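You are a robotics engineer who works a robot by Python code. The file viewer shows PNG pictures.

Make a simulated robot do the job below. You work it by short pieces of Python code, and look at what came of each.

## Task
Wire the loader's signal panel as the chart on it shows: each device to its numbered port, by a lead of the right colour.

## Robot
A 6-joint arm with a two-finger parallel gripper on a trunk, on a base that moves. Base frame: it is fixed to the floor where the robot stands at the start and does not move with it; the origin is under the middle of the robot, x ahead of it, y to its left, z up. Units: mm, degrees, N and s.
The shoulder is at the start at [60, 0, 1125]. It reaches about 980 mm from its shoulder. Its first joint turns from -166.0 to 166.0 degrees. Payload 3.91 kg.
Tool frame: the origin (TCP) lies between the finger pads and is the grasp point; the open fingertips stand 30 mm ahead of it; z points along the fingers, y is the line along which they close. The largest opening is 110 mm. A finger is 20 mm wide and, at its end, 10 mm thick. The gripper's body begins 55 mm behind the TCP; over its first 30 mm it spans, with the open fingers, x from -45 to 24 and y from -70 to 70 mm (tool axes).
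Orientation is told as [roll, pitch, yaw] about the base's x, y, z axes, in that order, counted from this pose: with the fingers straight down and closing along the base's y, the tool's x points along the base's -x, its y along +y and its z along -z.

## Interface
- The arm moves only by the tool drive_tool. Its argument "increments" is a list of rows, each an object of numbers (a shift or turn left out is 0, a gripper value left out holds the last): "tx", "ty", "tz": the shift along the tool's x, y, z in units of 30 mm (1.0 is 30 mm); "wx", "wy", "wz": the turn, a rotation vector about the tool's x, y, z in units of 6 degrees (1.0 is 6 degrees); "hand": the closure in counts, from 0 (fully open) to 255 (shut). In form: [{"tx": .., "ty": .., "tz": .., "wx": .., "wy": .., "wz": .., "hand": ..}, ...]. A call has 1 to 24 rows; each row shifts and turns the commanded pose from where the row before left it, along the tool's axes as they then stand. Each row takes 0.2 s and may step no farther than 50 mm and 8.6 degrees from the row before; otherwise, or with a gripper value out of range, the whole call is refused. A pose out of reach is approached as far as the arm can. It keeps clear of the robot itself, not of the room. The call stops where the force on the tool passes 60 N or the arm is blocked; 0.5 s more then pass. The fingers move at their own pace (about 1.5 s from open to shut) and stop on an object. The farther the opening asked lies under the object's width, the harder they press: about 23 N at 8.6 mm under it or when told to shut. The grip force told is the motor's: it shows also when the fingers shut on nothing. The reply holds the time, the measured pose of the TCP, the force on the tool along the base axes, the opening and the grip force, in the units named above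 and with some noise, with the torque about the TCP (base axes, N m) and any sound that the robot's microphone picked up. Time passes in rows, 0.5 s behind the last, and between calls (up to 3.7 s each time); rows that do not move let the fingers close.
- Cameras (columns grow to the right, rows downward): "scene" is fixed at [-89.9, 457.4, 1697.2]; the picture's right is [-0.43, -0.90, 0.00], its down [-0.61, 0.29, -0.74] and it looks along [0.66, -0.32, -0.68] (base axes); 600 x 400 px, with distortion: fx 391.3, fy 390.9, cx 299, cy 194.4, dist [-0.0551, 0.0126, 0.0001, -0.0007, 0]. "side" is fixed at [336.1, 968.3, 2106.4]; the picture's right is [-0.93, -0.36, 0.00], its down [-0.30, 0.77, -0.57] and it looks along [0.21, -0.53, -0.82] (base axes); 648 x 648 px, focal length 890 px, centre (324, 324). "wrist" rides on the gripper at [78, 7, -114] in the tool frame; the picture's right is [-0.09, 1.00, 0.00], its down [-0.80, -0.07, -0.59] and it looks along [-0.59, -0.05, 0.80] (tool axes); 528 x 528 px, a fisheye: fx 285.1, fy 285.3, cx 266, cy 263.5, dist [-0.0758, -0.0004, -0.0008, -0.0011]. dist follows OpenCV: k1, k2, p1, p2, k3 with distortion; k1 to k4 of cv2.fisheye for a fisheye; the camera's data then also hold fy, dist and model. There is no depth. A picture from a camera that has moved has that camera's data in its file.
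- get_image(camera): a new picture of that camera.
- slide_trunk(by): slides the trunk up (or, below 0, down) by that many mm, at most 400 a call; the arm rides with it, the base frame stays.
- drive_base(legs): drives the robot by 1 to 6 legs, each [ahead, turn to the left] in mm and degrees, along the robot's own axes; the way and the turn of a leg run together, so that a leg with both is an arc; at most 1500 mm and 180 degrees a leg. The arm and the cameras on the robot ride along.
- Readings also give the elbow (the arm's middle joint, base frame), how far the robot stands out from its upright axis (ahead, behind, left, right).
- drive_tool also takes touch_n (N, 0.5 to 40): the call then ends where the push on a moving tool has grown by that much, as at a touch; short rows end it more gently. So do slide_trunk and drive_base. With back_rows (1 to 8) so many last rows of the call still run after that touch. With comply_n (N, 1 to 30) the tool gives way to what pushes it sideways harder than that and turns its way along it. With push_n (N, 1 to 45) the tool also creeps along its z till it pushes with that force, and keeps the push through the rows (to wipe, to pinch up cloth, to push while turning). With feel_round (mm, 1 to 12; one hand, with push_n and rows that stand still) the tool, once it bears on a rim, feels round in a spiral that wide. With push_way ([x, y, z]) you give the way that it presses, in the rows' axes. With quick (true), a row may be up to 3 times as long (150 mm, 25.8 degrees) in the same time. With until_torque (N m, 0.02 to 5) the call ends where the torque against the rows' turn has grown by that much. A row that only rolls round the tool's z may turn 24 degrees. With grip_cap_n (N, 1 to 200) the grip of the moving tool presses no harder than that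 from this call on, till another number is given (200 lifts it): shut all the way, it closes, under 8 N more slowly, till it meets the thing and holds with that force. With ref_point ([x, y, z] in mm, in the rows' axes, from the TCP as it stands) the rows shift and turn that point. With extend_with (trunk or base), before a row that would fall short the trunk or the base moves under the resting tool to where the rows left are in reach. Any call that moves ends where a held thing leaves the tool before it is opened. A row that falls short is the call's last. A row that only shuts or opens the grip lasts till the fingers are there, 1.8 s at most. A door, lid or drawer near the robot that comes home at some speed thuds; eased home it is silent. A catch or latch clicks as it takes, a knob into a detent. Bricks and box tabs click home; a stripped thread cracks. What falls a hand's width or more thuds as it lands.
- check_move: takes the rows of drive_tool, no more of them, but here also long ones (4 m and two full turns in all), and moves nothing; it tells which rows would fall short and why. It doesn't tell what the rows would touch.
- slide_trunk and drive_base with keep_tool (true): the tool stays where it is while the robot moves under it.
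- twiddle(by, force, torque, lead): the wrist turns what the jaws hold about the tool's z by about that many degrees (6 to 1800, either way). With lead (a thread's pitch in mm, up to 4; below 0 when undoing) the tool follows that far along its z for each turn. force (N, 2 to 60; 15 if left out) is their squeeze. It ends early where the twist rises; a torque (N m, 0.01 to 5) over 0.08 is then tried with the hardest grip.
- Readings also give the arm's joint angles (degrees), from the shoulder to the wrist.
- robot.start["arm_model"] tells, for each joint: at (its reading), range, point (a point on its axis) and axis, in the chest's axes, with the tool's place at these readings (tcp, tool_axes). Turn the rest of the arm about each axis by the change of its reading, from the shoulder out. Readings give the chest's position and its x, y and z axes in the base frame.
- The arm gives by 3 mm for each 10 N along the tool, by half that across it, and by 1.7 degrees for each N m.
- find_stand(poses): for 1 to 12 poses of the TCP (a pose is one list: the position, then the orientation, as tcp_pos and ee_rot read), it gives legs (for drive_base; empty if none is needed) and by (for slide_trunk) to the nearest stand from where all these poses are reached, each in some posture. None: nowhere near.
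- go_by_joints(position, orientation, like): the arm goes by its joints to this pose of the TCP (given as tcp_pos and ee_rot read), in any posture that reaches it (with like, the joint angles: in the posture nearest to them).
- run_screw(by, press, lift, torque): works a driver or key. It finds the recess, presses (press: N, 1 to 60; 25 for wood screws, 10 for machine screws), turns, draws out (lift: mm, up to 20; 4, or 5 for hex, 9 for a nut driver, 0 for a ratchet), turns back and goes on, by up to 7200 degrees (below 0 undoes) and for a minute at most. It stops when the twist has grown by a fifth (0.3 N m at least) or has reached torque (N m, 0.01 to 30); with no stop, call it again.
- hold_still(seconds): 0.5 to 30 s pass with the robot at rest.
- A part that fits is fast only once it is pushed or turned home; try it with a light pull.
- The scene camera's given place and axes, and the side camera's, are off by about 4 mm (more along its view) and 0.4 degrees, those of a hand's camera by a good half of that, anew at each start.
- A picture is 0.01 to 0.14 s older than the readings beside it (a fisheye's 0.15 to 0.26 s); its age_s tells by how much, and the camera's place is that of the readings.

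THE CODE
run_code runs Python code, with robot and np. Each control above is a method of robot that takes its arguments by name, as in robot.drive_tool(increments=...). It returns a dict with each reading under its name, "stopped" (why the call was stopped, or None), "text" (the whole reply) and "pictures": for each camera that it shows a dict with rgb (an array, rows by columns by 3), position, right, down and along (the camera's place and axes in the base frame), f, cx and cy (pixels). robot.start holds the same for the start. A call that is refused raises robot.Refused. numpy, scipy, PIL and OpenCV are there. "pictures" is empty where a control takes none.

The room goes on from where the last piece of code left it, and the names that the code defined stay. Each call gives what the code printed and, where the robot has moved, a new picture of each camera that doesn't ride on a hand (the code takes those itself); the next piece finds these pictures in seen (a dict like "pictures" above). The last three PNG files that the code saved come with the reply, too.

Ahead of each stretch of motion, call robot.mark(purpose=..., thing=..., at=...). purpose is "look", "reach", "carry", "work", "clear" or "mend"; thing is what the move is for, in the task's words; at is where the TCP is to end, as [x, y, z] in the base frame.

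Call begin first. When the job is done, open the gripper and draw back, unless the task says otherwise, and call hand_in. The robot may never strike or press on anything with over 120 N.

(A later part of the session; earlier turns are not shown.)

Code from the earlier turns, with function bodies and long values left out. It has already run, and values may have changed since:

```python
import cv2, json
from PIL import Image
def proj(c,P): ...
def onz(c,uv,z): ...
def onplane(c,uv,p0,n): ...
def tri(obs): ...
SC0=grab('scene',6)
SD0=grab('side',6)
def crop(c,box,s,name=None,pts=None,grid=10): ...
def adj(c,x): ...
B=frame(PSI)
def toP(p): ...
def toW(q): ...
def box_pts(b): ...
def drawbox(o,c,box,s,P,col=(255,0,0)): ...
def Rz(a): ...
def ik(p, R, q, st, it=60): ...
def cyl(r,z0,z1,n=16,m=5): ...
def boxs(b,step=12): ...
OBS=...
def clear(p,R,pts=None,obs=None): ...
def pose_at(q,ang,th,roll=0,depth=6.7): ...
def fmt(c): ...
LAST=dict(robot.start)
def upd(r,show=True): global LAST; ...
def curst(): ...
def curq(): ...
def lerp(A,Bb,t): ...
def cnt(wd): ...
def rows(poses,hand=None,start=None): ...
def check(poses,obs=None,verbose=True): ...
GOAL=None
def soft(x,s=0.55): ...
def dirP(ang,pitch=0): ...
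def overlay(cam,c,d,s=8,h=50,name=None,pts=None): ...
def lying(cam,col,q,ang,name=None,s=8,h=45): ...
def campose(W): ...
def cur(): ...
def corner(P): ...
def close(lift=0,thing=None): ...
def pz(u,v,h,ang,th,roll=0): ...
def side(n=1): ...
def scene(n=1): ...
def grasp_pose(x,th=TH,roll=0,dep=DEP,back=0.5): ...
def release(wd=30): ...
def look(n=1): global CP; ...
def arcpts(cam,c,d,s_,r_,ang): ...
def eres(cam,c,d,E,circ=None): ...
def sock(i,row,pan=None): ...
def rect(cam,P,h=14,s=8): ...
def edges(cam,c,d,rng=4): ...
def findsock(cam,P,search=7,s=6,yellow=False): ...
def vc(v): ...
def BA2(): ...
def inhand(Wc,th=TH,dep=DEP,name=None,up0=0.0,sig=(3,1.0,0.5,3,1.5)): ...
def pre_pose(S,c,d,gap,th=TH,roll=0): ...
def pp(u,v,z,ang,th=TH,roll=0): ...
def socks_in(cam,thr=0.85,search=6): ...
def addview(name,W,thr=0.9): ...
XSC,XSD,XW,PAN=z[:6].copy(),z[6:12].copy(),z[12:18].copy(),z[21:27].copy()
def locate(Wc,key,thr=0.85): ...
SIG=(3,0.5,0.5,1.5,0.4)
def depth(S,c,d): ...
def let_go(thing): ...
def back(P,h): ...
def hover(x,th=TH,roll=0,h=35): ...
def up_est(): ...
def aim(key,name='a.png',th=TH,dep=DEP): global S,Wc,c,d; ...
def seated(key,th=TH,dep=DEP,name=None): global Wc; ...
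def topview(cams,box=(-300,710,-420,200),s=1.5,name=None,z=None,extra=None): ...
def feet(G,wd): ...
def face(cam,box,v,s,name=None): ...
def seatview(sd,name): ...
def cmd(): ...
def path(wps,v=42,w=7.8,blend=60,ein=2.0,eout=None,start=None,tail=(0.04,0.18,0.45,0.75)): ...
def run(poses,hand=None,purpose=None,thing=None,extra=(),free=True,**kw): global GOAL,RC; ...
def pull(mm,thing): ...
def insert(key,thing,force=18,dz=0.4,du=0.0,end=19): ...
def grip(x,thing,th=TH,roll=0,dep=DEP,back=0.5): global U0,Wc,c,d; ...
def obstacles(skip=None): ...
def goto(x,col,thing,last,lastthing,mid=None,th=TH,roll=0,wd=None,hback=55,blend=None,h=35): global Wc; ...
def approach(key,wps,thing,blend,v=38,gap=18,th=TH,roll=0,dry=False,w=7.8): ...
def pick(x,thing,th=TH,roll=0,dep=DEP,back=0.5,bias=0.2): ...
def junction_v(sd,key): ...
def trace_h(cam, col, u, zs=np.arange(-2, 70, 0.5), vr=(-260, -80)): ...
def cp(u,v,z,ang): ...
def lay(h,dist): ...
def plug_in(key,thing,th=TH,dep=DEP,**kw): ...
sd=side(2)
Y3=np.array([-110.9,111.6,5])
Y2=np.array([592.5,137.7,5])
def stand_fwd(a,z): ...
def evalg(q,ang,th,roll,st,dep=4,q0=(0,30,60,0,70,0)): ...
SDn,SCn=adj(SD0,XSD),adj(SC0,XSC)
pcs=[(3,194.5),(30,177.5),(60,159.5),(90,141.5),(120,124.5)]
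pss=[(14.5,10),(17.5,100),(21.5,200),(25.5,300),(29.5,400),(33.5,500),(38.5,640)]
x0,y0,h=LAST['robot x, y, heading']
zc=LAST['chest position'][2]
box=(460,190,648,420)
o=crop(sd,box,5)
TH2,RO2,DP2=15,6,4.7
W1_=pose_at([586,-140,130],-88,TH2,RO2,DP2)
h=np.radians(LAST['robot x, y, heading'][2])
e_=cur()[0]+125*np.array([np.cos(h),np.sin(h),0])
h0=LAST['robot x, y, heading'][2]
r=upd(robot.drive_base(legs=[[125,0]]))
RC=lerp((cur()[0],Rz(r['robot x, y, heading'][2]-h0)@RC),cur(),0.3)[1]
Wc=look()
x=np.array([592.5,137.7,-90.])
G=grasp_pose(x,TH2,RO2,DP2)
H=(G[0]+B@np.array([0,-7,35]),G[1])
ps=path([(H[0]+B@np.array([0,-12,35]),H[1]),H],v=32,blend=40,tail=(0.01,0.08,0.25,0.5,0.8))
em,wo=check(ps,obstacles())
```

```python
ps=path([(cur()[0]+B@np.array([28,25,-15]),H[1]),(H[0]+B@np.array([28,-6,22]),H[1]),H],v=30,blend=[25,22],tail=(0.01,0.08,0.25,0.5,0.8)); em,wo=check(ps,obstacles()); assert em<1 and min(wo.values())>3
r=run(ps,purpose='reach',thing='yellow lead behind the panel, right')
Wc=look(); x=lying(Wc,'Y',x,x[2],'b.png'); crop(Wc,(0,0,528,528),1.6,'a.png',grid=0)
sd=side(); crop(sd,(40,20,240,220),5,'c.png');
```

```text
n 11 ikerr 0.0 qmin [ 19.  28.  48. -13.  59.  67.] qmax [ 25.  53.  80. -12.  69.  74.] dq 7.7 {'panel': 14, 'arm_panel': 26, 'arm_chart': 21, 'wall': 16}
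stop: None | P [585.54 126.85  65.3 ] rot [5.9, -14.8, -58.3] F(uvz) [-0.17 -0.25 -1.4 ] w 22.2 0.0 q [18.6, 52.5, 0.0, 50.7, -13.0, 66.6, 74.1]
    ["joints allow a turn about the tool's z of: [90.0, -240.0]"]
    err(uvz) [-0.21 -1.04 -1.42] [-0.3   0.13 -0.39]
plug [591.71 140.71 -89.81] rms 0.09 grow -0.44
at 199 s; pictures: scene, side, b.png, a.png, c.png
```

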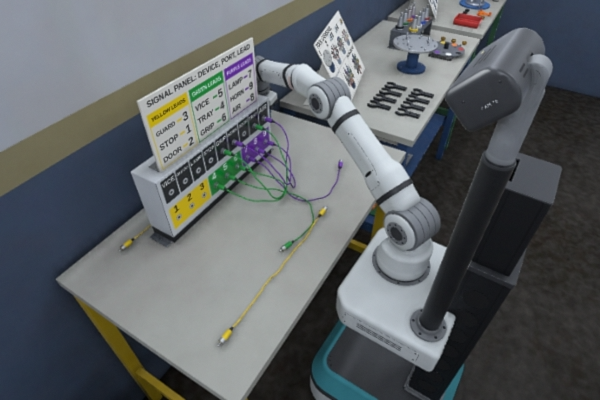

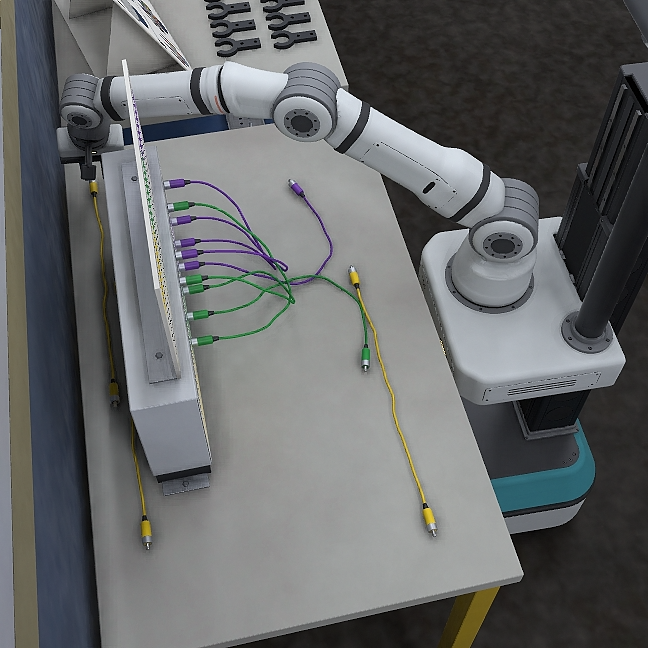

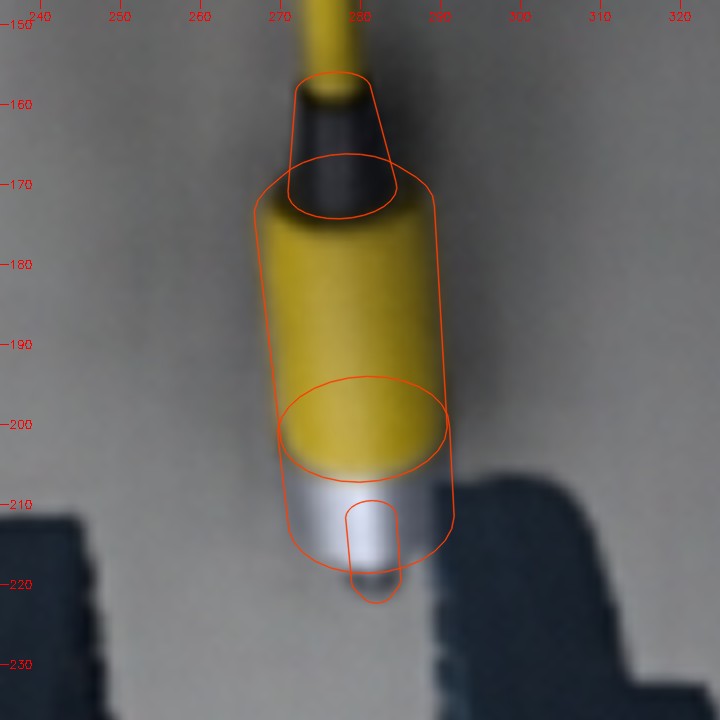

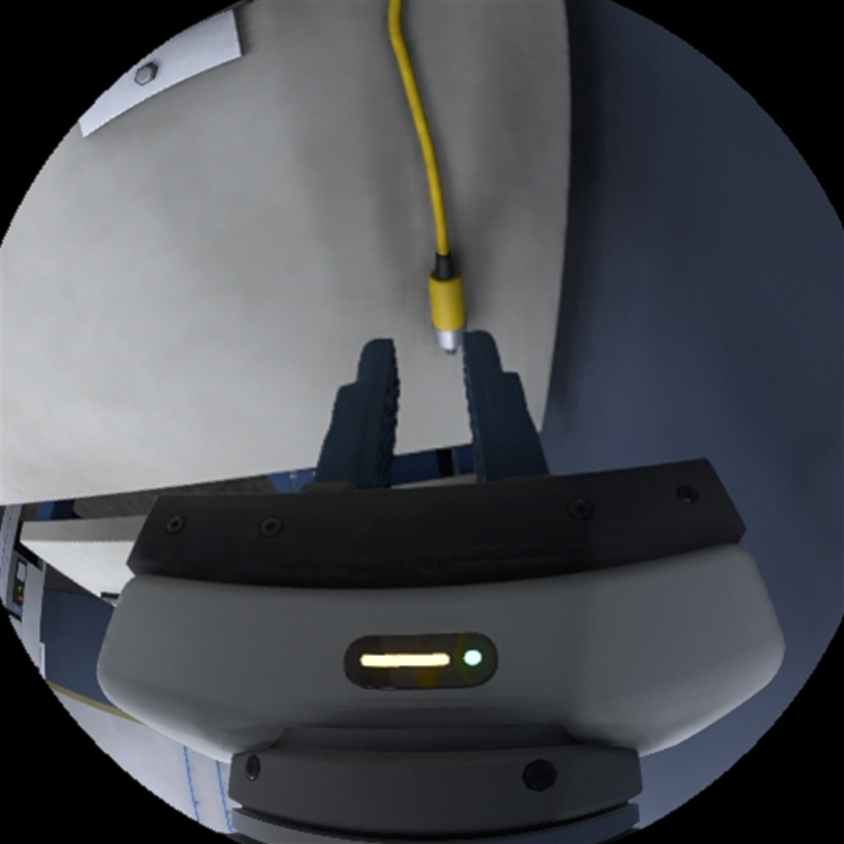

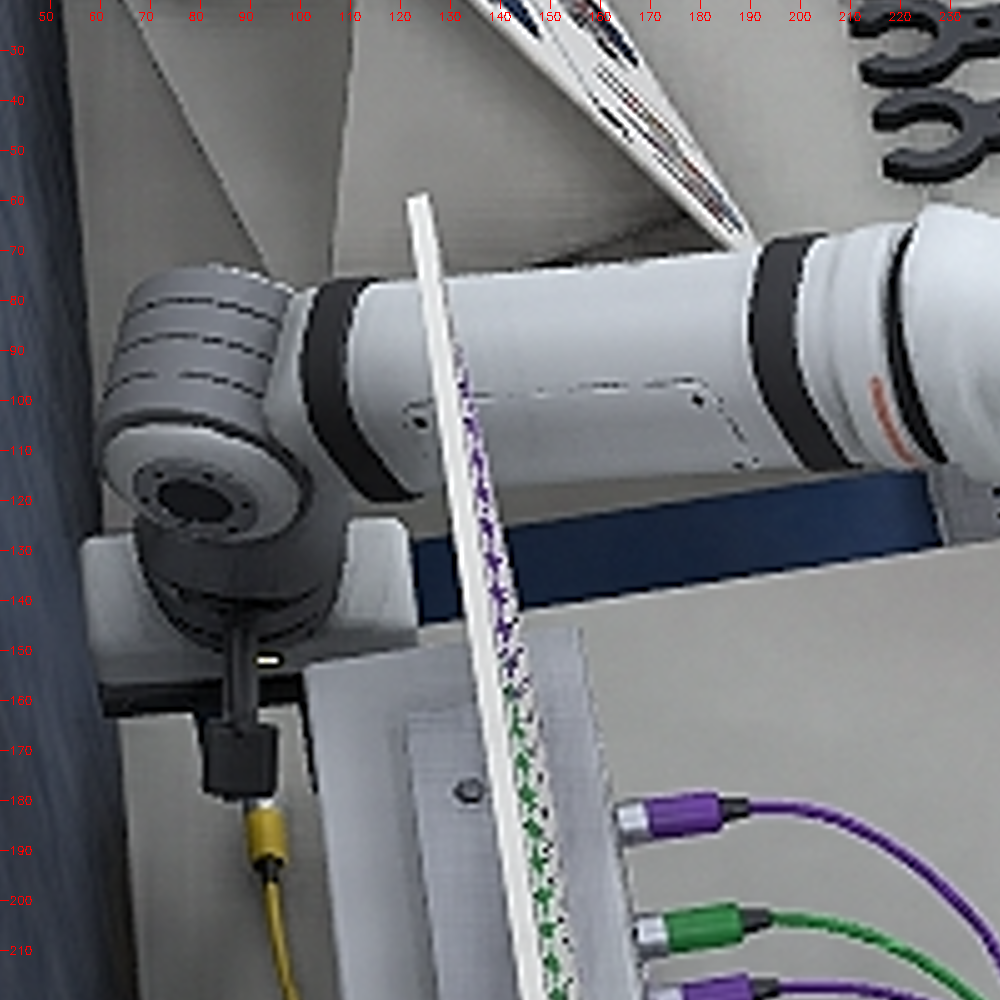

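```python
sd=side(3); sc=scene(3); Wc=look(2)
topview(sd,(-300,710,-420,210),1.5,'a.png',z=2)
Image.fromarray(cv2.resize(sc['rgb'],(1500,1000),interpolation=cv2.INTER_CUBIC)).save('b.png')
x=lying(Wc,'Y',x,x[2])
a=topview(Wc,(x[0]-70,x[0]+70,x[1]-60,x[1]+60),6,None,z=5,extra=feet(grasp_pose(x,TH2,RO2),22)); b=cv2.resize(Wc['rgb'],(a.shape[0],)*2,interpolation=cv2.INTER_CUBIC)
Image.fromarray(np.hstack([a,b])).save('c.png')
print(toP(cur()[0]),curq(),LAST['width'])
```

```text
plug [591.71 140.71 -89.84] rms 0.09 grow -0.45
[585.84 126.68  65.43] [ 18.6  52.5  50.7 -13.   66.6  74.1] 22.2
at 199 s; pictures: a.png, b.png, c.png
```

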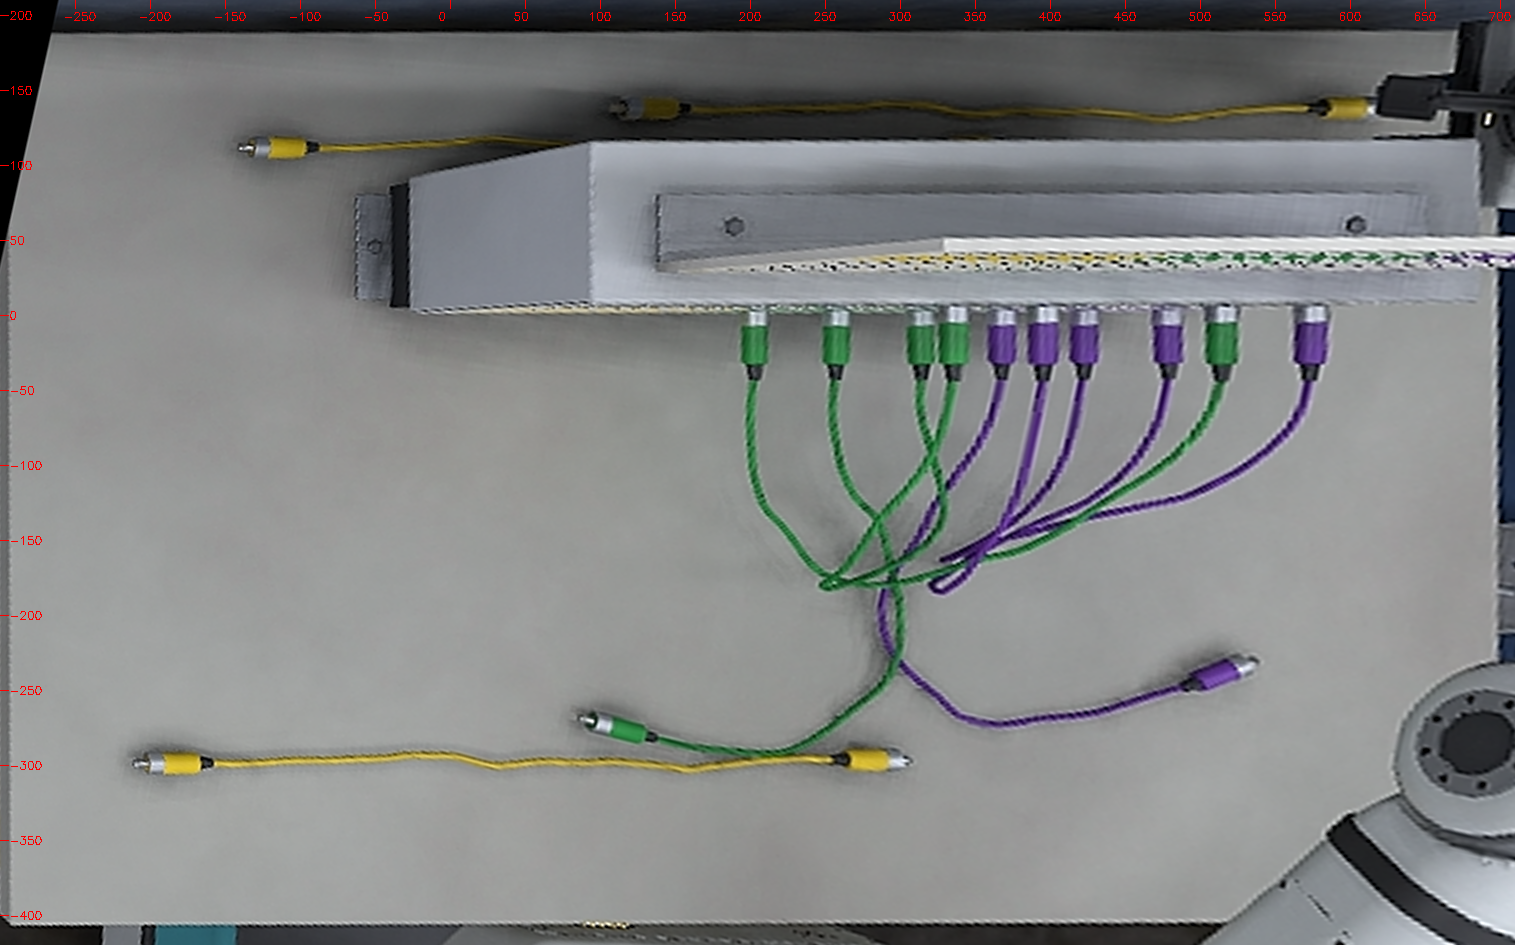

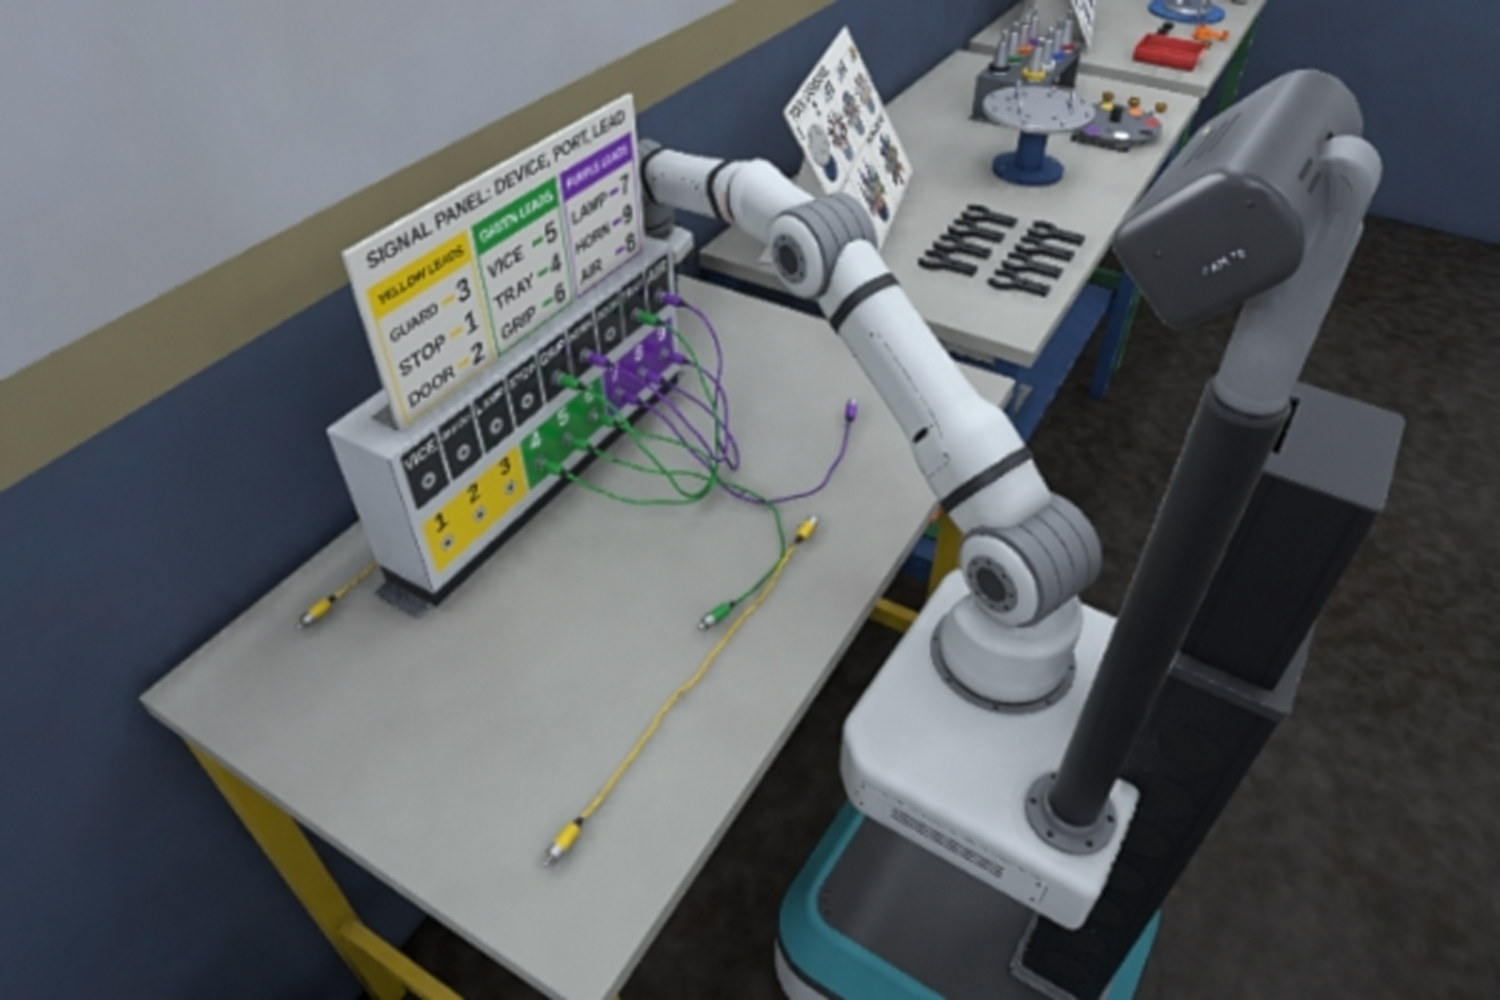

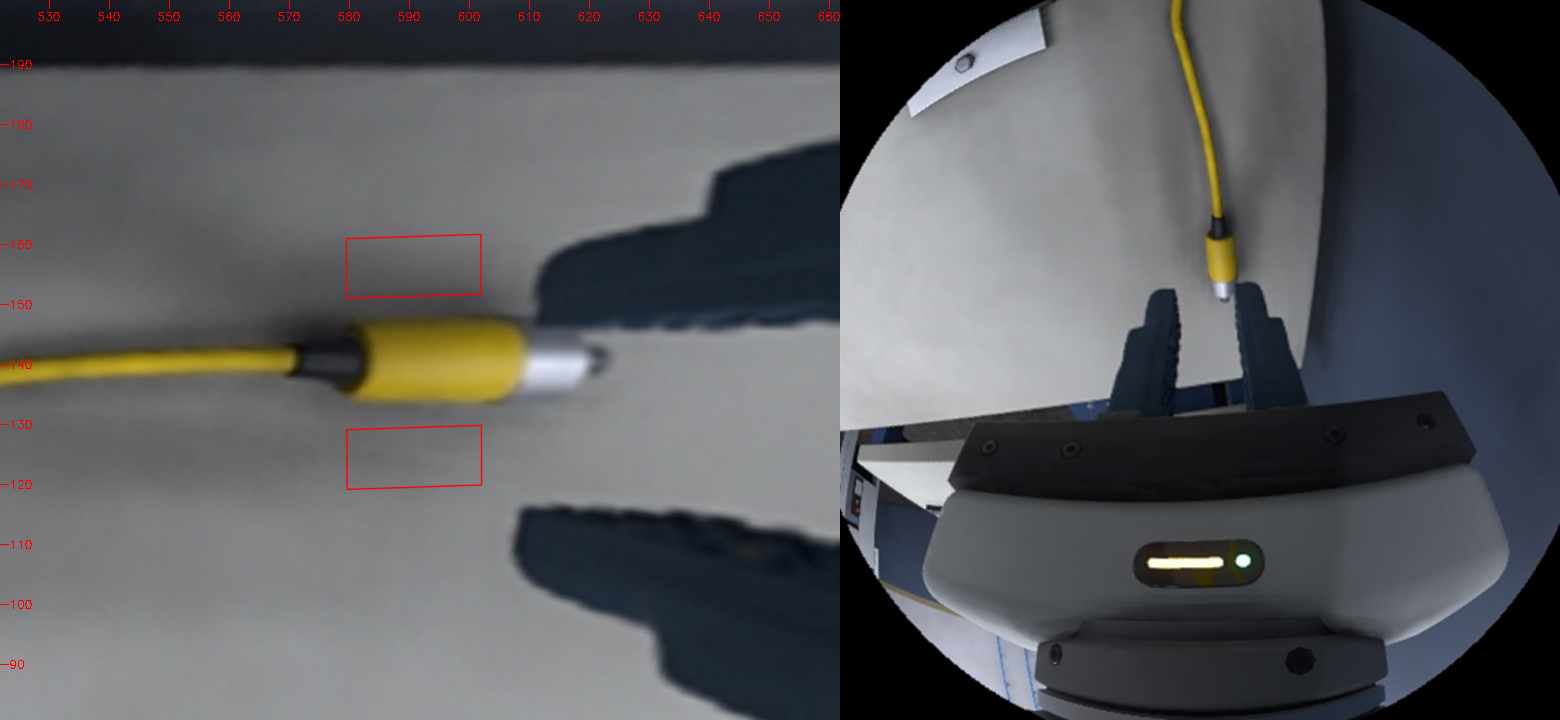

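```python
G=grasp_pose(x,TH2,RO2,DP2)
em,wo=check(path([G],v=17,tail=(0.25,0.65)),obstacles())
print(corner(G), (cur()[0]-GOAL[0])@B)
Wc=pick(x,'yellow lead (DOOR - port 2)',TH2,RO2,DP2,0.5,bias=0.5)
U0=0.8
c,d=inhand(Wc,TH2,DP2,'a.png',up0=U0,sig=SIG)
print(LAST['width'],LAST['ft_force'])
```

```text
n 4 ikerr 0.0 qmin [ 18.  53.  49. -13.  64.  74.] qmax [ 19.  56.  50. -13.  66.  75.] dq 1.2 {'panel': 19, 'arm_panel': 2, 'arm_chart': 18, 'wall': 6, 'arm_wall': 35}
0.32574709176901706 [ 0.09 -1.21 -1.29]
stop: None | P [585.33 138.64  32.1 ] rot [6.5, -14.8, -57.8] F(uvz) [ 0.06  0.08 -0.4 ] w 12.7 22.8 q [18.3, 55.5, 0.0, 49.9, -13.1, 63.9, 74.5]
    ["joints allow a turn about the tool's z of: [90.0, -240.0]"]
    err(uvz) [0.36 0.76 0.59] [0.28 0.11 0.11]
err [ 0.6  -0.23  1.32] corner 1.6602487054996118
in hand along,side,up,pitch,yaw [-1.52 -0.04  0.69 -2.11 -0.2 ] rms 0.46 n [11, 11, 11] tip px [272.12 258.65]
12.7 [0.1, 0.0, -0.4]
at 201 s; pictures: scene, side, a.png
```

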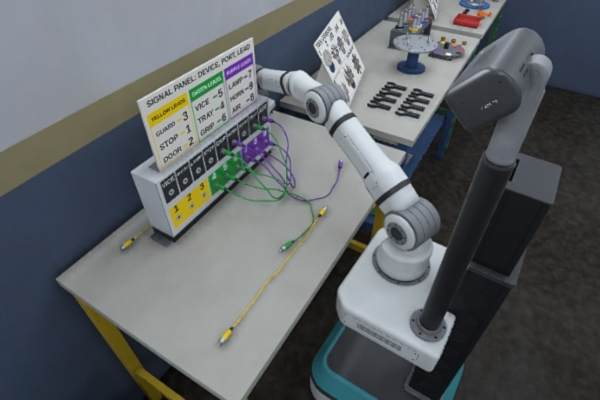

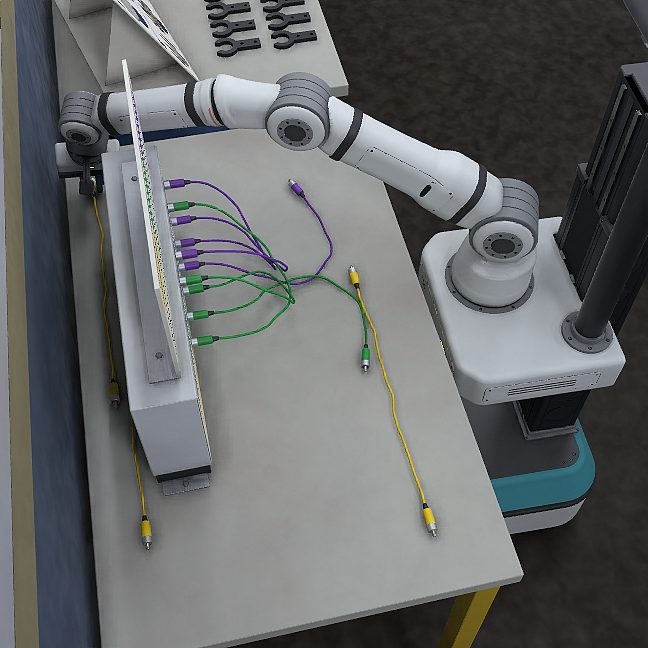

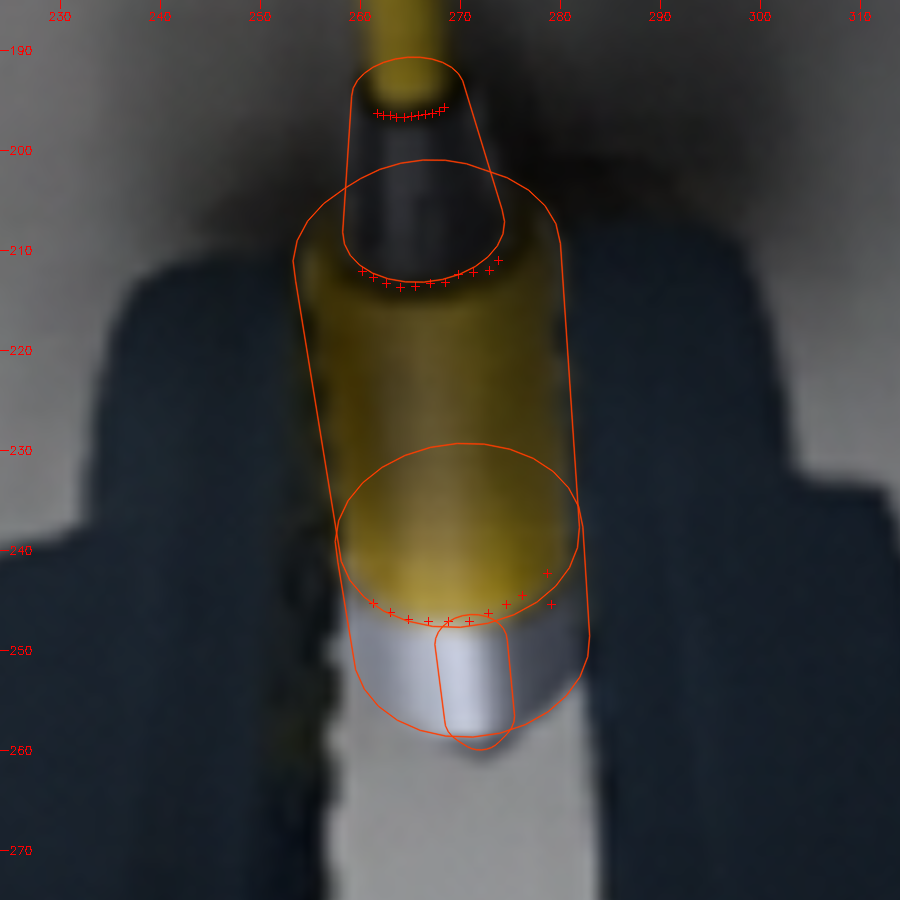

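```python
sd=side(2); sc=scene(2)
# neighbour's chart corners
for a,b in [((200,80),(352,107))]:
    try: print(toP(tri([sd,sc],[a,b])))
    except Exception as e: print(e)
def p2(u,v,z,ang,th=TH2,roll=0): return pose_at([u,v,z],ang,th,roll,DP2)
Wa=[p2(625,136,45,-90,15,6),p2(690,110,250,-88,15,6),p2(690,60,385,-75,15,3)]
ps=path(Wa,blend=[25,100]); check(ps,obstacles())
Wb=Wa+[p2(640,-190,380,-30),p2(420,-215,280,-8),p2(313,-125,178,0)]
ps=approach((7,'d'),Wb,'x',[25,100,100,120,100,50],gap=14,th=TH2,dry=True)
q=curq(); st=curst()
for P in ps[::2]:
    q,e,pts=ik(*P,q,st); print(toP(P[0]).round(),q.round(),round(e,1),fmt(clear(*P,pts,obstacles())))
Image.fromarray(cv2.resize(sd['rgb'][:324,:400],None,fx=3,fy=3,interpolation=cv2.INTER_CUBIC)).save('a.png')
```

```text
tri() takes 1 positional argument but 2 were given
n 14 ikerr 86.5 qmin [ 19.  52.   2. -13.  66.  40.] qmax [ 29.  72.  47.  -8. 112.  73.] dq 24.6 {'panel': 26, 'arm_panel': 14, 'arm_chart': 27, 'wall': 8, 'arm_wall': 37}
n 34 ikerr 71.1 qmin [  2. -12.   9. -13.  51. -20.] qmax [ 40.  65. 113.   5. 109.  73.] dq 19.1 {'panel': 26, 'arm_panel': 13, 'arm_chart': 26, 'wall': 8, 'arm_wall': 37, 'plugd8': 17, 'plugd6': 18, 'loopA8': 1, 'loopA6': 1}
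[595. 136.  44.] [ 19.  56.  47. -13.  66.  73.] 0.0 {'panel': 26, 'arm_panel': 13, 'arm_chart': 26, 'wall': 8, 'arm_wall': 37}
[628. 130. 101.] [ 22.  57.  37. -12.  75.  68.] 0.0 {'wall': 15}
[650. 121. 170.] [ 24.  64.  12. -11.  92.  62.] 4.8 {'wall': 24, 'arm_loopA9': 33}
[670. 110. 240.] [ 26.  54.  22. -10.  91.  59.] 31.2 {'wall': 35}
[682.  93. 311.] [27. 50. 22. -9. 95. 54.] 55.1 {}
[683.  62. 377.] [29. 45. 22. -8. 99. 44.] 67.6 {}
[673.  -2. 407.] [ 32.  40.  22.  -6. 103.  29.] 36.7 {}
[660. -74. 409.] [35. 31. 35. -2. 99. 13.] 0.0 {}
[ 635. -143.  403.] [39. 16. 60.  1. 89. -3.] 0.0 {}
[ 585. -191.  382.] [ 40.   4.  79.   4.  83. -15.] 0.0 {}
[ 520. -209.  353.] [ 35.  -5.  92.   5.  78. -20.] 0.0 {}
[ 455. -212.  320.] [ 27. -10. 103.   5.  73. -19.] 0.0 {}
[ 395. -195.  281.] [ 18. -12. 110.   4.  67. -15.] 0.0 {}
[ 347. -160.  238.] [  9.  -8. 113.   3.  60. -10.] 0.0 {}
[ 315. -107.  202.] [  3.  -0. 111.   2.  53.  -6.] 0.0 {'plugd8': 26, 'plugd6': 30, 'loopA8': 11, 'loopA6': 11}
[312. -60. 193.] [  2.   6. 106.   2.  52.  -6.] 0.0 {'plugd8': 19, 'plugd6': 19, 'loopA8': 1, 'loopA6': 1}
[312. -48. 191.] [  2.   8. 104.   2.  51.  -6.] 0.0 {'panel': 33, 'plugd8': 17, 'plugd6': 18, 'loopA8': 11, 'loopA6': 11}
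at 201 s; pictures: a.png
```

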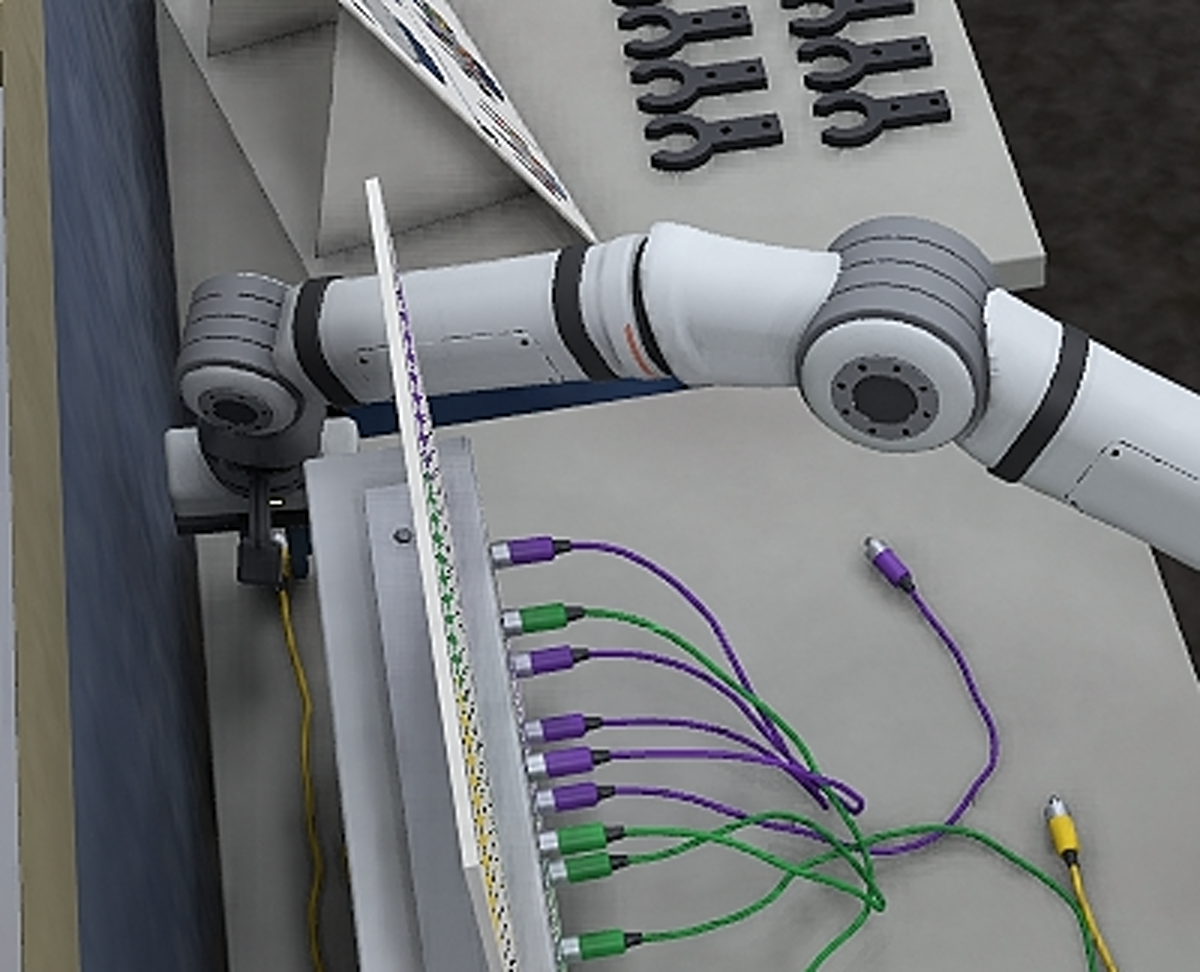

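```python
P,res=tri([(sd,np.array([348,85.])),(sc,np.array([412,145.]))]); print(toP(P),res); zn=P[2]
print('chart foot',toP(onz(sd,np.array([199,81.]),zn)),'stand',toP(onz(sd,np.array([105,86.]),zn)),'table corner',toP(onz(sc,np.array([280,101.]),zn)))
Wa=[p2(625,136,45,-90,15,6),p2(700,122,200,-86,36,14),p2(715,85,360,-70,52,14)]
Wb=Wa+[p2(665,-165,385,-35,36),p2(430,-215,300,-8,22),p2(313,-125,195,0)]
ps=approach((7,'d'),Wb,'x',[25,100,100,120,100,50],gap=14,th=TH2,dry=True)
q=curq(); st=curst()
for P in ps[::2]:
    q,e,pts=ik(*P,q,st); print(toP(P[0]).round(),q.round(),round(e,1),fmt(clear(*P,pts,obstacles())))
```

```text
[ 793.93 -406.99  -19.7 ] [array([-0.5,  3. ]), array([ 1. , -1.4])]
chart foot [ 883.36 -101.73  -19.7 ] stand [909.86  95.83 -19.7 ] table corner [809.88 203.82 -19.7 ]
n 33 ikerr 0.0 qmin [  2. -14.  42. -31.  49. -22.] qmax [ 41.  56. 112.   9.  69.  73.] dq 11.6 {'panel': 26, 'arm_panel': 14, 'arm_chart': 26, 'wall': 8, 'arm_wall': 37, 'plugd8': 17, 'plugd6': 18, 'loopA8': 3, 'loopA6': 3}
[595. 136.  44.] [ 19.  56.  47. -13.  66.  73.] 0.0 {'panel': 26, 'arm_panel': 14, 'arm_chart': 26, 'wall': 8, 'arm_wall': 37}
[632. 130. 101.] [ 21.  55.  42. -15.  69.  71.] 0.0 {'panel': 39, 'wall': 16}
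[663. 121. 169.] [ 22.  50.  43. -22.  66.  71.] 0.0 {'wall': 28}
[686. 109. 240.] [ 23.  45.  44. -28.  62.  70.] 0.0 {}
[696.  92. 312.] [ 24.  39.  46. -31.  58.  65.] 0.0 {}
[695.  47. 370.] [ 27.  29.  56. -27.  52.  52.] 0.0 {}
[685. -24. 393.] [ 32.  18.  68. -15.  49.  31.] 0.0 {}
[668. -97. 400.] [38.  9. 76. -2. 53.  8.] 0.0 {}
[ 627. -159.  395.] [ 41.   1.  85.   7.  59. -11.] 0.0 {}
[ 564. -193.  376.] [ 40.  -6.  94.   9.  64. -20.] 0.0 {}
[ 495. -207.  350.] [ 34. -12. 102.   9.  65. -22.] 0.0 {}
[ 428. -204.  316.] [ 24. -14. 108.   7.  65. -20.] 0.0 {}
[ 371. -177.  275.] [ 14. -12. 112.   4.  62. -13.] 0.0 {}
[ 326. -135.  232.] [  5.  -5. 112.   2.  57.  -7.] 0.0 {}
[312. -77. 202.] [  2.   4. 107.   2.  53.  -6.] 0.0 {'plugd8': 20, 'plugd6': 21, 'loopA8': 10, 'loopA6': 10}
[312. -51. 192.] [  2.   7. 104.   2.  51.  -6.] 0.0 {'panel': 35, 'plugd8': 18, 'plugd6': 18, 'loopA8': 8, 'loopA6': 8}
[312. -48. 191.] [  2.   8. 104.   2.  51.  -6.] 0.0 {'panel': 32, 'plugd8': 17, 'plugd6': 18, 'loopA8': 11, 'loopA6': 11}
at 201 s; pictures: none, as the robot has not moved
```

```python
Wa=[p2(625,136,45,-90,15,6),p2(705,124,200,-86,36,14),p2(718,80,365,-68,52,13)]
ps=path(Wa,v=36,blend=[25,100],tail=(0.1,0.35,0.7)); em,wo=check(ps,obstacles()); assert em<1 and min(wo.values())>4
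print(robot.check_move(increments=rows(ps,None,cmd()))['text'][:300])
r=run(ps,purpose='carry',thing='yellow lead (DOOR - port 2)')
sd=side(2); Wc=look(1)
topview(sd,(-300,710,-420,210),1.3,'a.png',z=2)
Image.fromarray(cv2.resize(Wc['rgb'],(900,900),interpolation=cv2.INTER_CUBIC)).save('b.png')
```

```text
n 14 ikerr 0.0 qmin [ 19.  33.  42. -30.  54.  54.] qmax [ 26.  56.  48. -13.  70.  73.] dq 4.0 {'panel': 26, 'arm_panel': 13, 'arm_chart': 26, 'wall': 8, 'arm_wall': 37}
every row is in reach
stop: None | P [705.43  69.84 385.9 ] rot [20.6, -50.3, -50.7] F(uvz) [-0.14  0.69 -0.2 ] w 12.7 23.4 q [25.6, 33.6, 0.0, 46.7, -29.7, 54.5, 53.8]
    ["joints allow a turn about the tool's z of: [120.0, -220.0]"]
    err(uvz) [ 0.73  0.47 -0.2 ] [ 0.04 -0.14 -0.22]
at 204 s; pictures: scene, side, a.png, b.png
```

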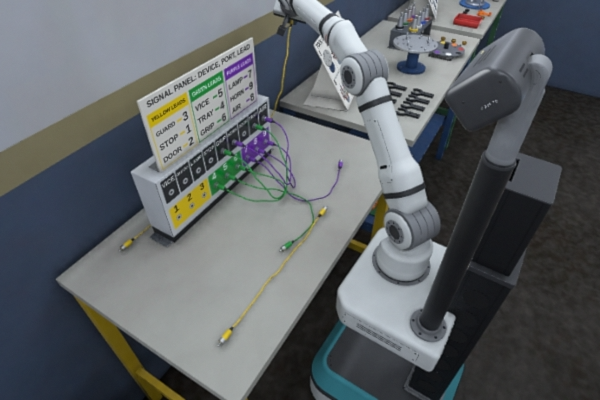

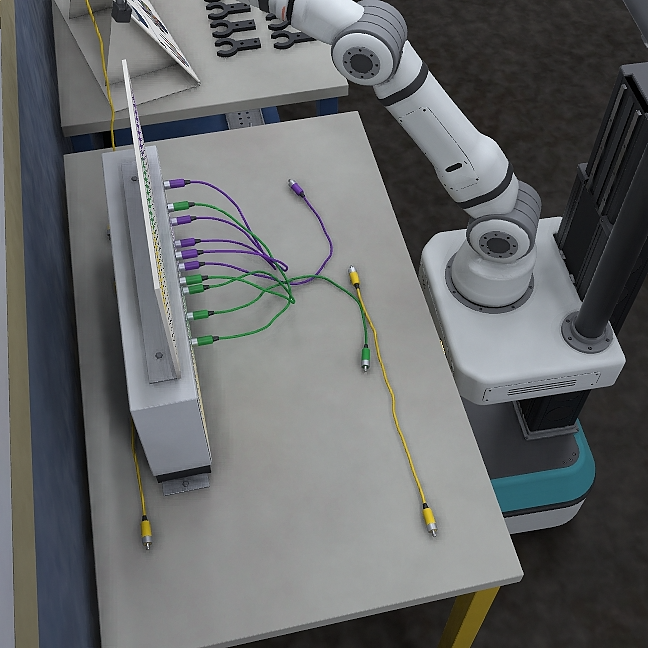

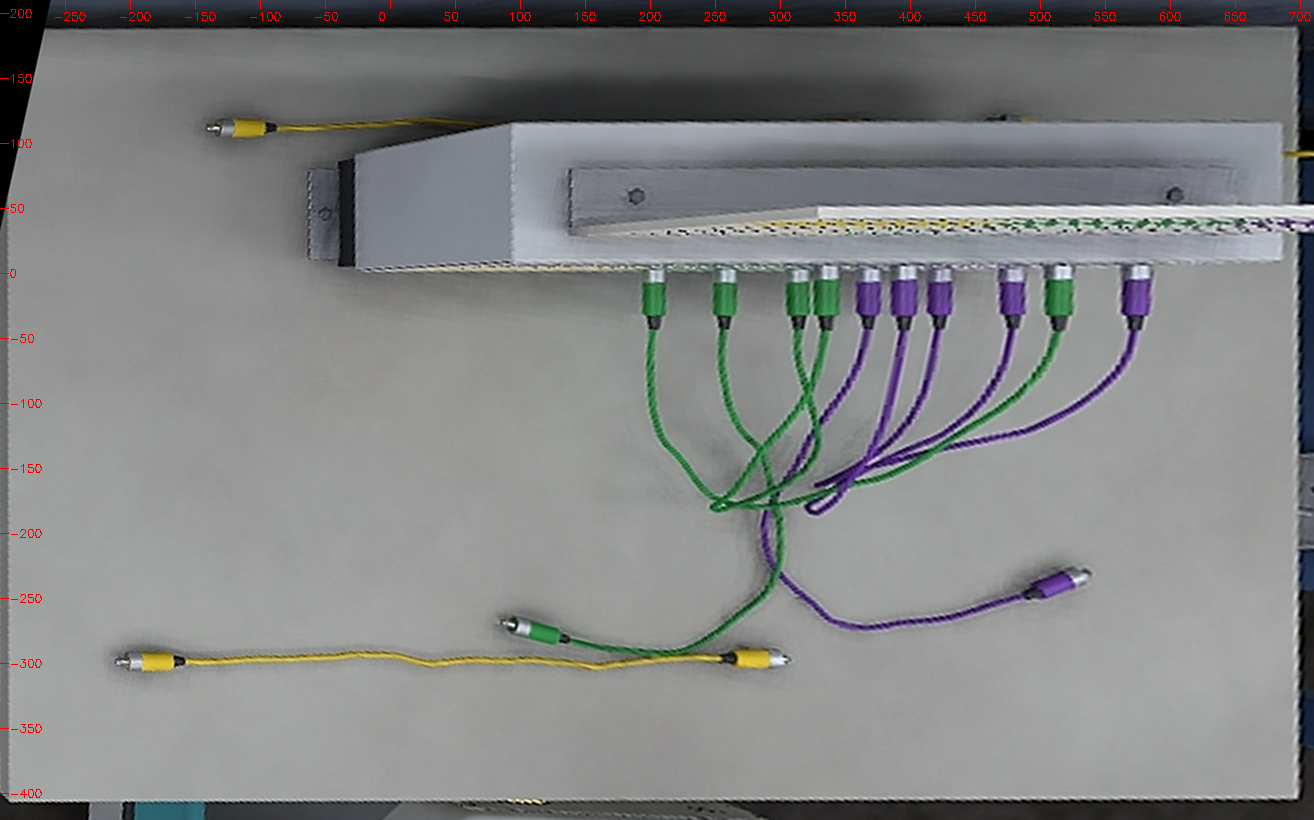

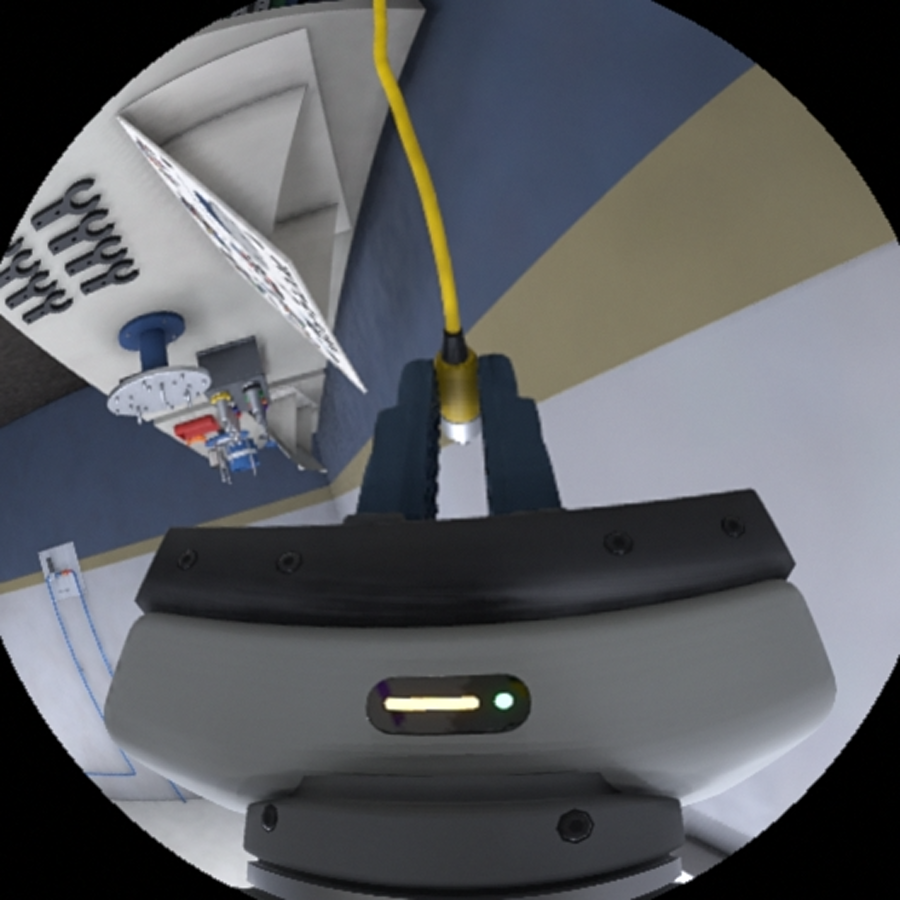

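```python
Wb=[p2(712,-265,370,-40,42,3),p2(500,-275,335,-15,28),p2(345,-200,255,-3,18),p2(313,-120,192,0)]
ps=approach((7,'d'),Wb,'x',[110,110,90,45],gap=14,th=TH2,dry=True,v=36)
q=curq(); st=curst()
for P in ps[::3]:
    q,e,pts=ik(*P,q,st); print(toP(P[0]).round(),q.round(),round(e,1),fmt(clear(*P,pts,obstacles())))
print(robot.check_move(increments=rows(ps[1::2],None,cmd()))['text'][:300])
```

```text
n 29 ikerr 0.0 qmin [  2. -21.  51. -28.  43. -35.] qmax [ 57.  31. 114.  20.  67.  52.] dq 10.2 {'panel': 32, 'plugd8': 17, 'plugd6': 18, 'loopA8': 3, 'loopA6': 3}
[705.  56. 387.] [ 27.  31.  51. -28.  52.  52.] 0.0 {}
[705. -44. 389.] [ 34.  16.  72. -16.  44.  33.] 0.0 {}
[ 705. -151.  391.] [45.  5. 85.  3. 44.  4.] 0.0 {}
[ 677. -251.  389.] [ 56.  -5.  93.  19.  54. -25.] 0.0 {}
[ 579. -280.  374.] [ 54. -14. 102.  19.  64. -35.] 0.0 {}
[ 477. -266.  346.] [ 39. -20. 109.  13.  67. -30.] 0.0 {}
[ 388. -226.  303.] [ 19. -19. 114.   6.  65. -17.] 0.0 {}
[ 327. -162.  247.] [  6.  -9. 114.   2.  60.  -8.] 0.0 {}
[312. -76. 201.] [  2.   4. 107.   2.  53.  -6.] 0.0 {'plugd8': 20, 'plugd6': 21, 'loopA8': 9, 'loopA6': 9}
[312. -48. 191.] [  2.   8. 104.   2.  51.  -6.] 0.0 {'panel': 33, 'plugd8': 17, 'plugd6': 18, 'loopA8': 11, 'loopA6': 11}
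would fall short: row 10, 11, 12, 13, 14 (row 10: the arm would meet the robot's body; short by 30.0 mm and 2.0 degrees; another posture of the arm reaches the last pose; with extend_with the robot looks for a place from which the rows are in reach)
at 204 s; pictures: scene, side
```

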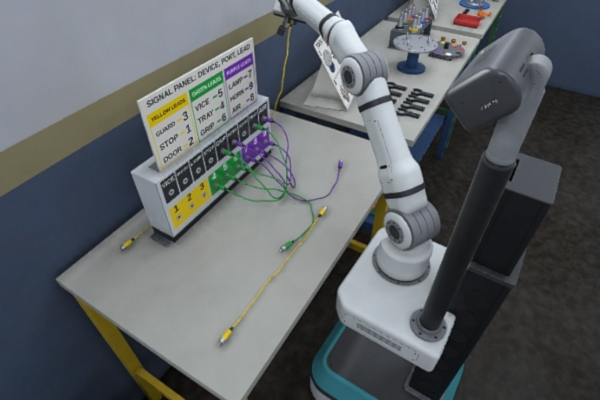

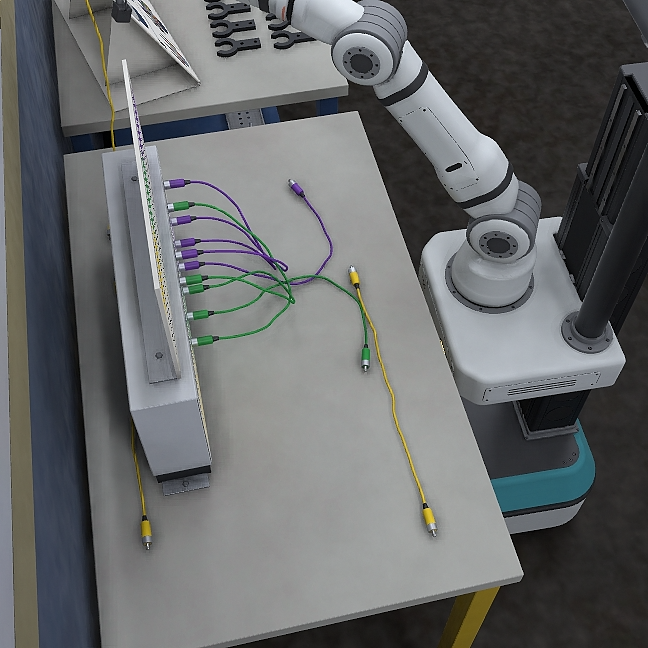

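```python
def cm(ps,step=2):
    sel=list(ps[step-1::step]); 
    if (len(ps))%step: sel.append(ps[-1])
    t=robot.check_move(increments=rows(sel,None,cmd()))['text']; print(t[:260]); return t.startswith('every')
for Wb in ([p2(712,-275,370,-40,42,3),p2(530,-225,330,-15,26),p2(355,-150,245,-3,17),p2(313,-105,190,0)],
           [p2(712,-285,370,-40,42,3),p2(520,-190,320,-15,22),p2(345,-135,235,-3,16),p2(313,-100,186,0)]):
    ps=approach((7,'d'),Wb,'x',[110,110,80,35],gap=14,th=TH2,dry=True,v=36); cm(ps)
    q=curq(); st=curst()
    for P in ps[::3]:
        q,e,pts=ik(*P,q,st); print(toP(P[0]).round(),q.round(),round(e,1),fmt(clear(*P,pts,obstacles())))
```

```text
n 28 ikerr 0.0 qmin [  2. -12.  51. -28.  43. -33.] qmax [ 57.  31. 110.  20.  66.  52.] dq 10.3 {'panel': 32, 'plugd8': 17, 'plugd6': 18, 'loopA8': 4, 'loopA6': 4}
every row is in reach
[705.  56. 387.] [ 27.  31.  51. -28.  52.  52.] 0.0 {}
[705. -44. 389.] [ 34.  16.  72. -17.  44.  34.] 0.0 {}
[ 705. -150.  391.] [45.  5. 85.  2. 44.  6.] 0.0 {}
[ 683. -251.  389.] [ 57.  -4.  93.  19.  54. -25.] 0.0 {}
[ 584. -249.  368.] [ 50. -10.  99.  16.  64. -32.] 0.0 {}
[ 489. -215.  336.] [ 34. -12. 104.  10.  66. -26.] 0.0 {}
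[ 400. -176.  293.] [ 18. -11. 108.   5.  64. -15.] 0.0 {}
[ 327. -126.  235.] [  5.  -4. 110.   2.  58.  -7.] 0.0 {}
[312. -59. 195.] [  2.   6. 105.   2.  52.  -6.] 0.0 {'plugd8': 20, 'plugd6': 20, 'loopA8': 4, 'loopA6': 4}
[312. -48. 191.] [  2.   8. 104.   2.  51.  -6.] 0.0 {'panel': 32, 'plugd8': 17, 'plugd6': 18, 'loopA8': 11, 'loopA6': 11}
n 28 ikerr 0.0 qmin [  2.  -8.  51. -28.  42. -30.] qmax [ 57.  31. 109.  19.  67.  52.] dq 10.1 {'panel': 32, 'plugd8': 17, 'plugd6': 18, 'loopA8': 3, 'loopA6': 3}
every row is in reach
[705.  56. 387.] [ 27.  31.  51. -28.  52.  52.] 0.0 {}
[705. -43. 389.] [ 34.  16.  72. -17.  44.  35.] 0.0 {}
[ 705. -149.  391.] [44.  5. 85.  2. 43.  7.] 0.0 {}
[ 687. -251.  389.] [ 57.  -4.  93.  18.  53. -23.] 0.0 {}
[ 593. -237.  366.] [ 48.  -8.  97.  14.  64. -28.] 0.0 {}
[ 501. -194.  335.] [ 33.  -8. 100.   8.  67. -22.] 0.0 {}
[ 409. -162.  293.] [ 18.  -8. 106.   4.  65. -14.] 0.0 {}
[ 329. -124.  237.] [  5.  -3. 109.   2.  59.  -7.] 0.0 {}
[312. -59. 195.] [  2.   6. 105.   2.  52.  -6.] 0.0 {'plugd8': 20, 'plugd6': 20, 'loopA8': 3, 'loopA6': 3}
[312. -48. 191.] [  2.   8. 104.   2.  51.  -6.] 0.0 {'panel': 32, 'plugd8': 17, 'plugd6': 18, 'loopA8': 11, 'loopA6': 11}
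at 204 s; pictures: scene, side
```

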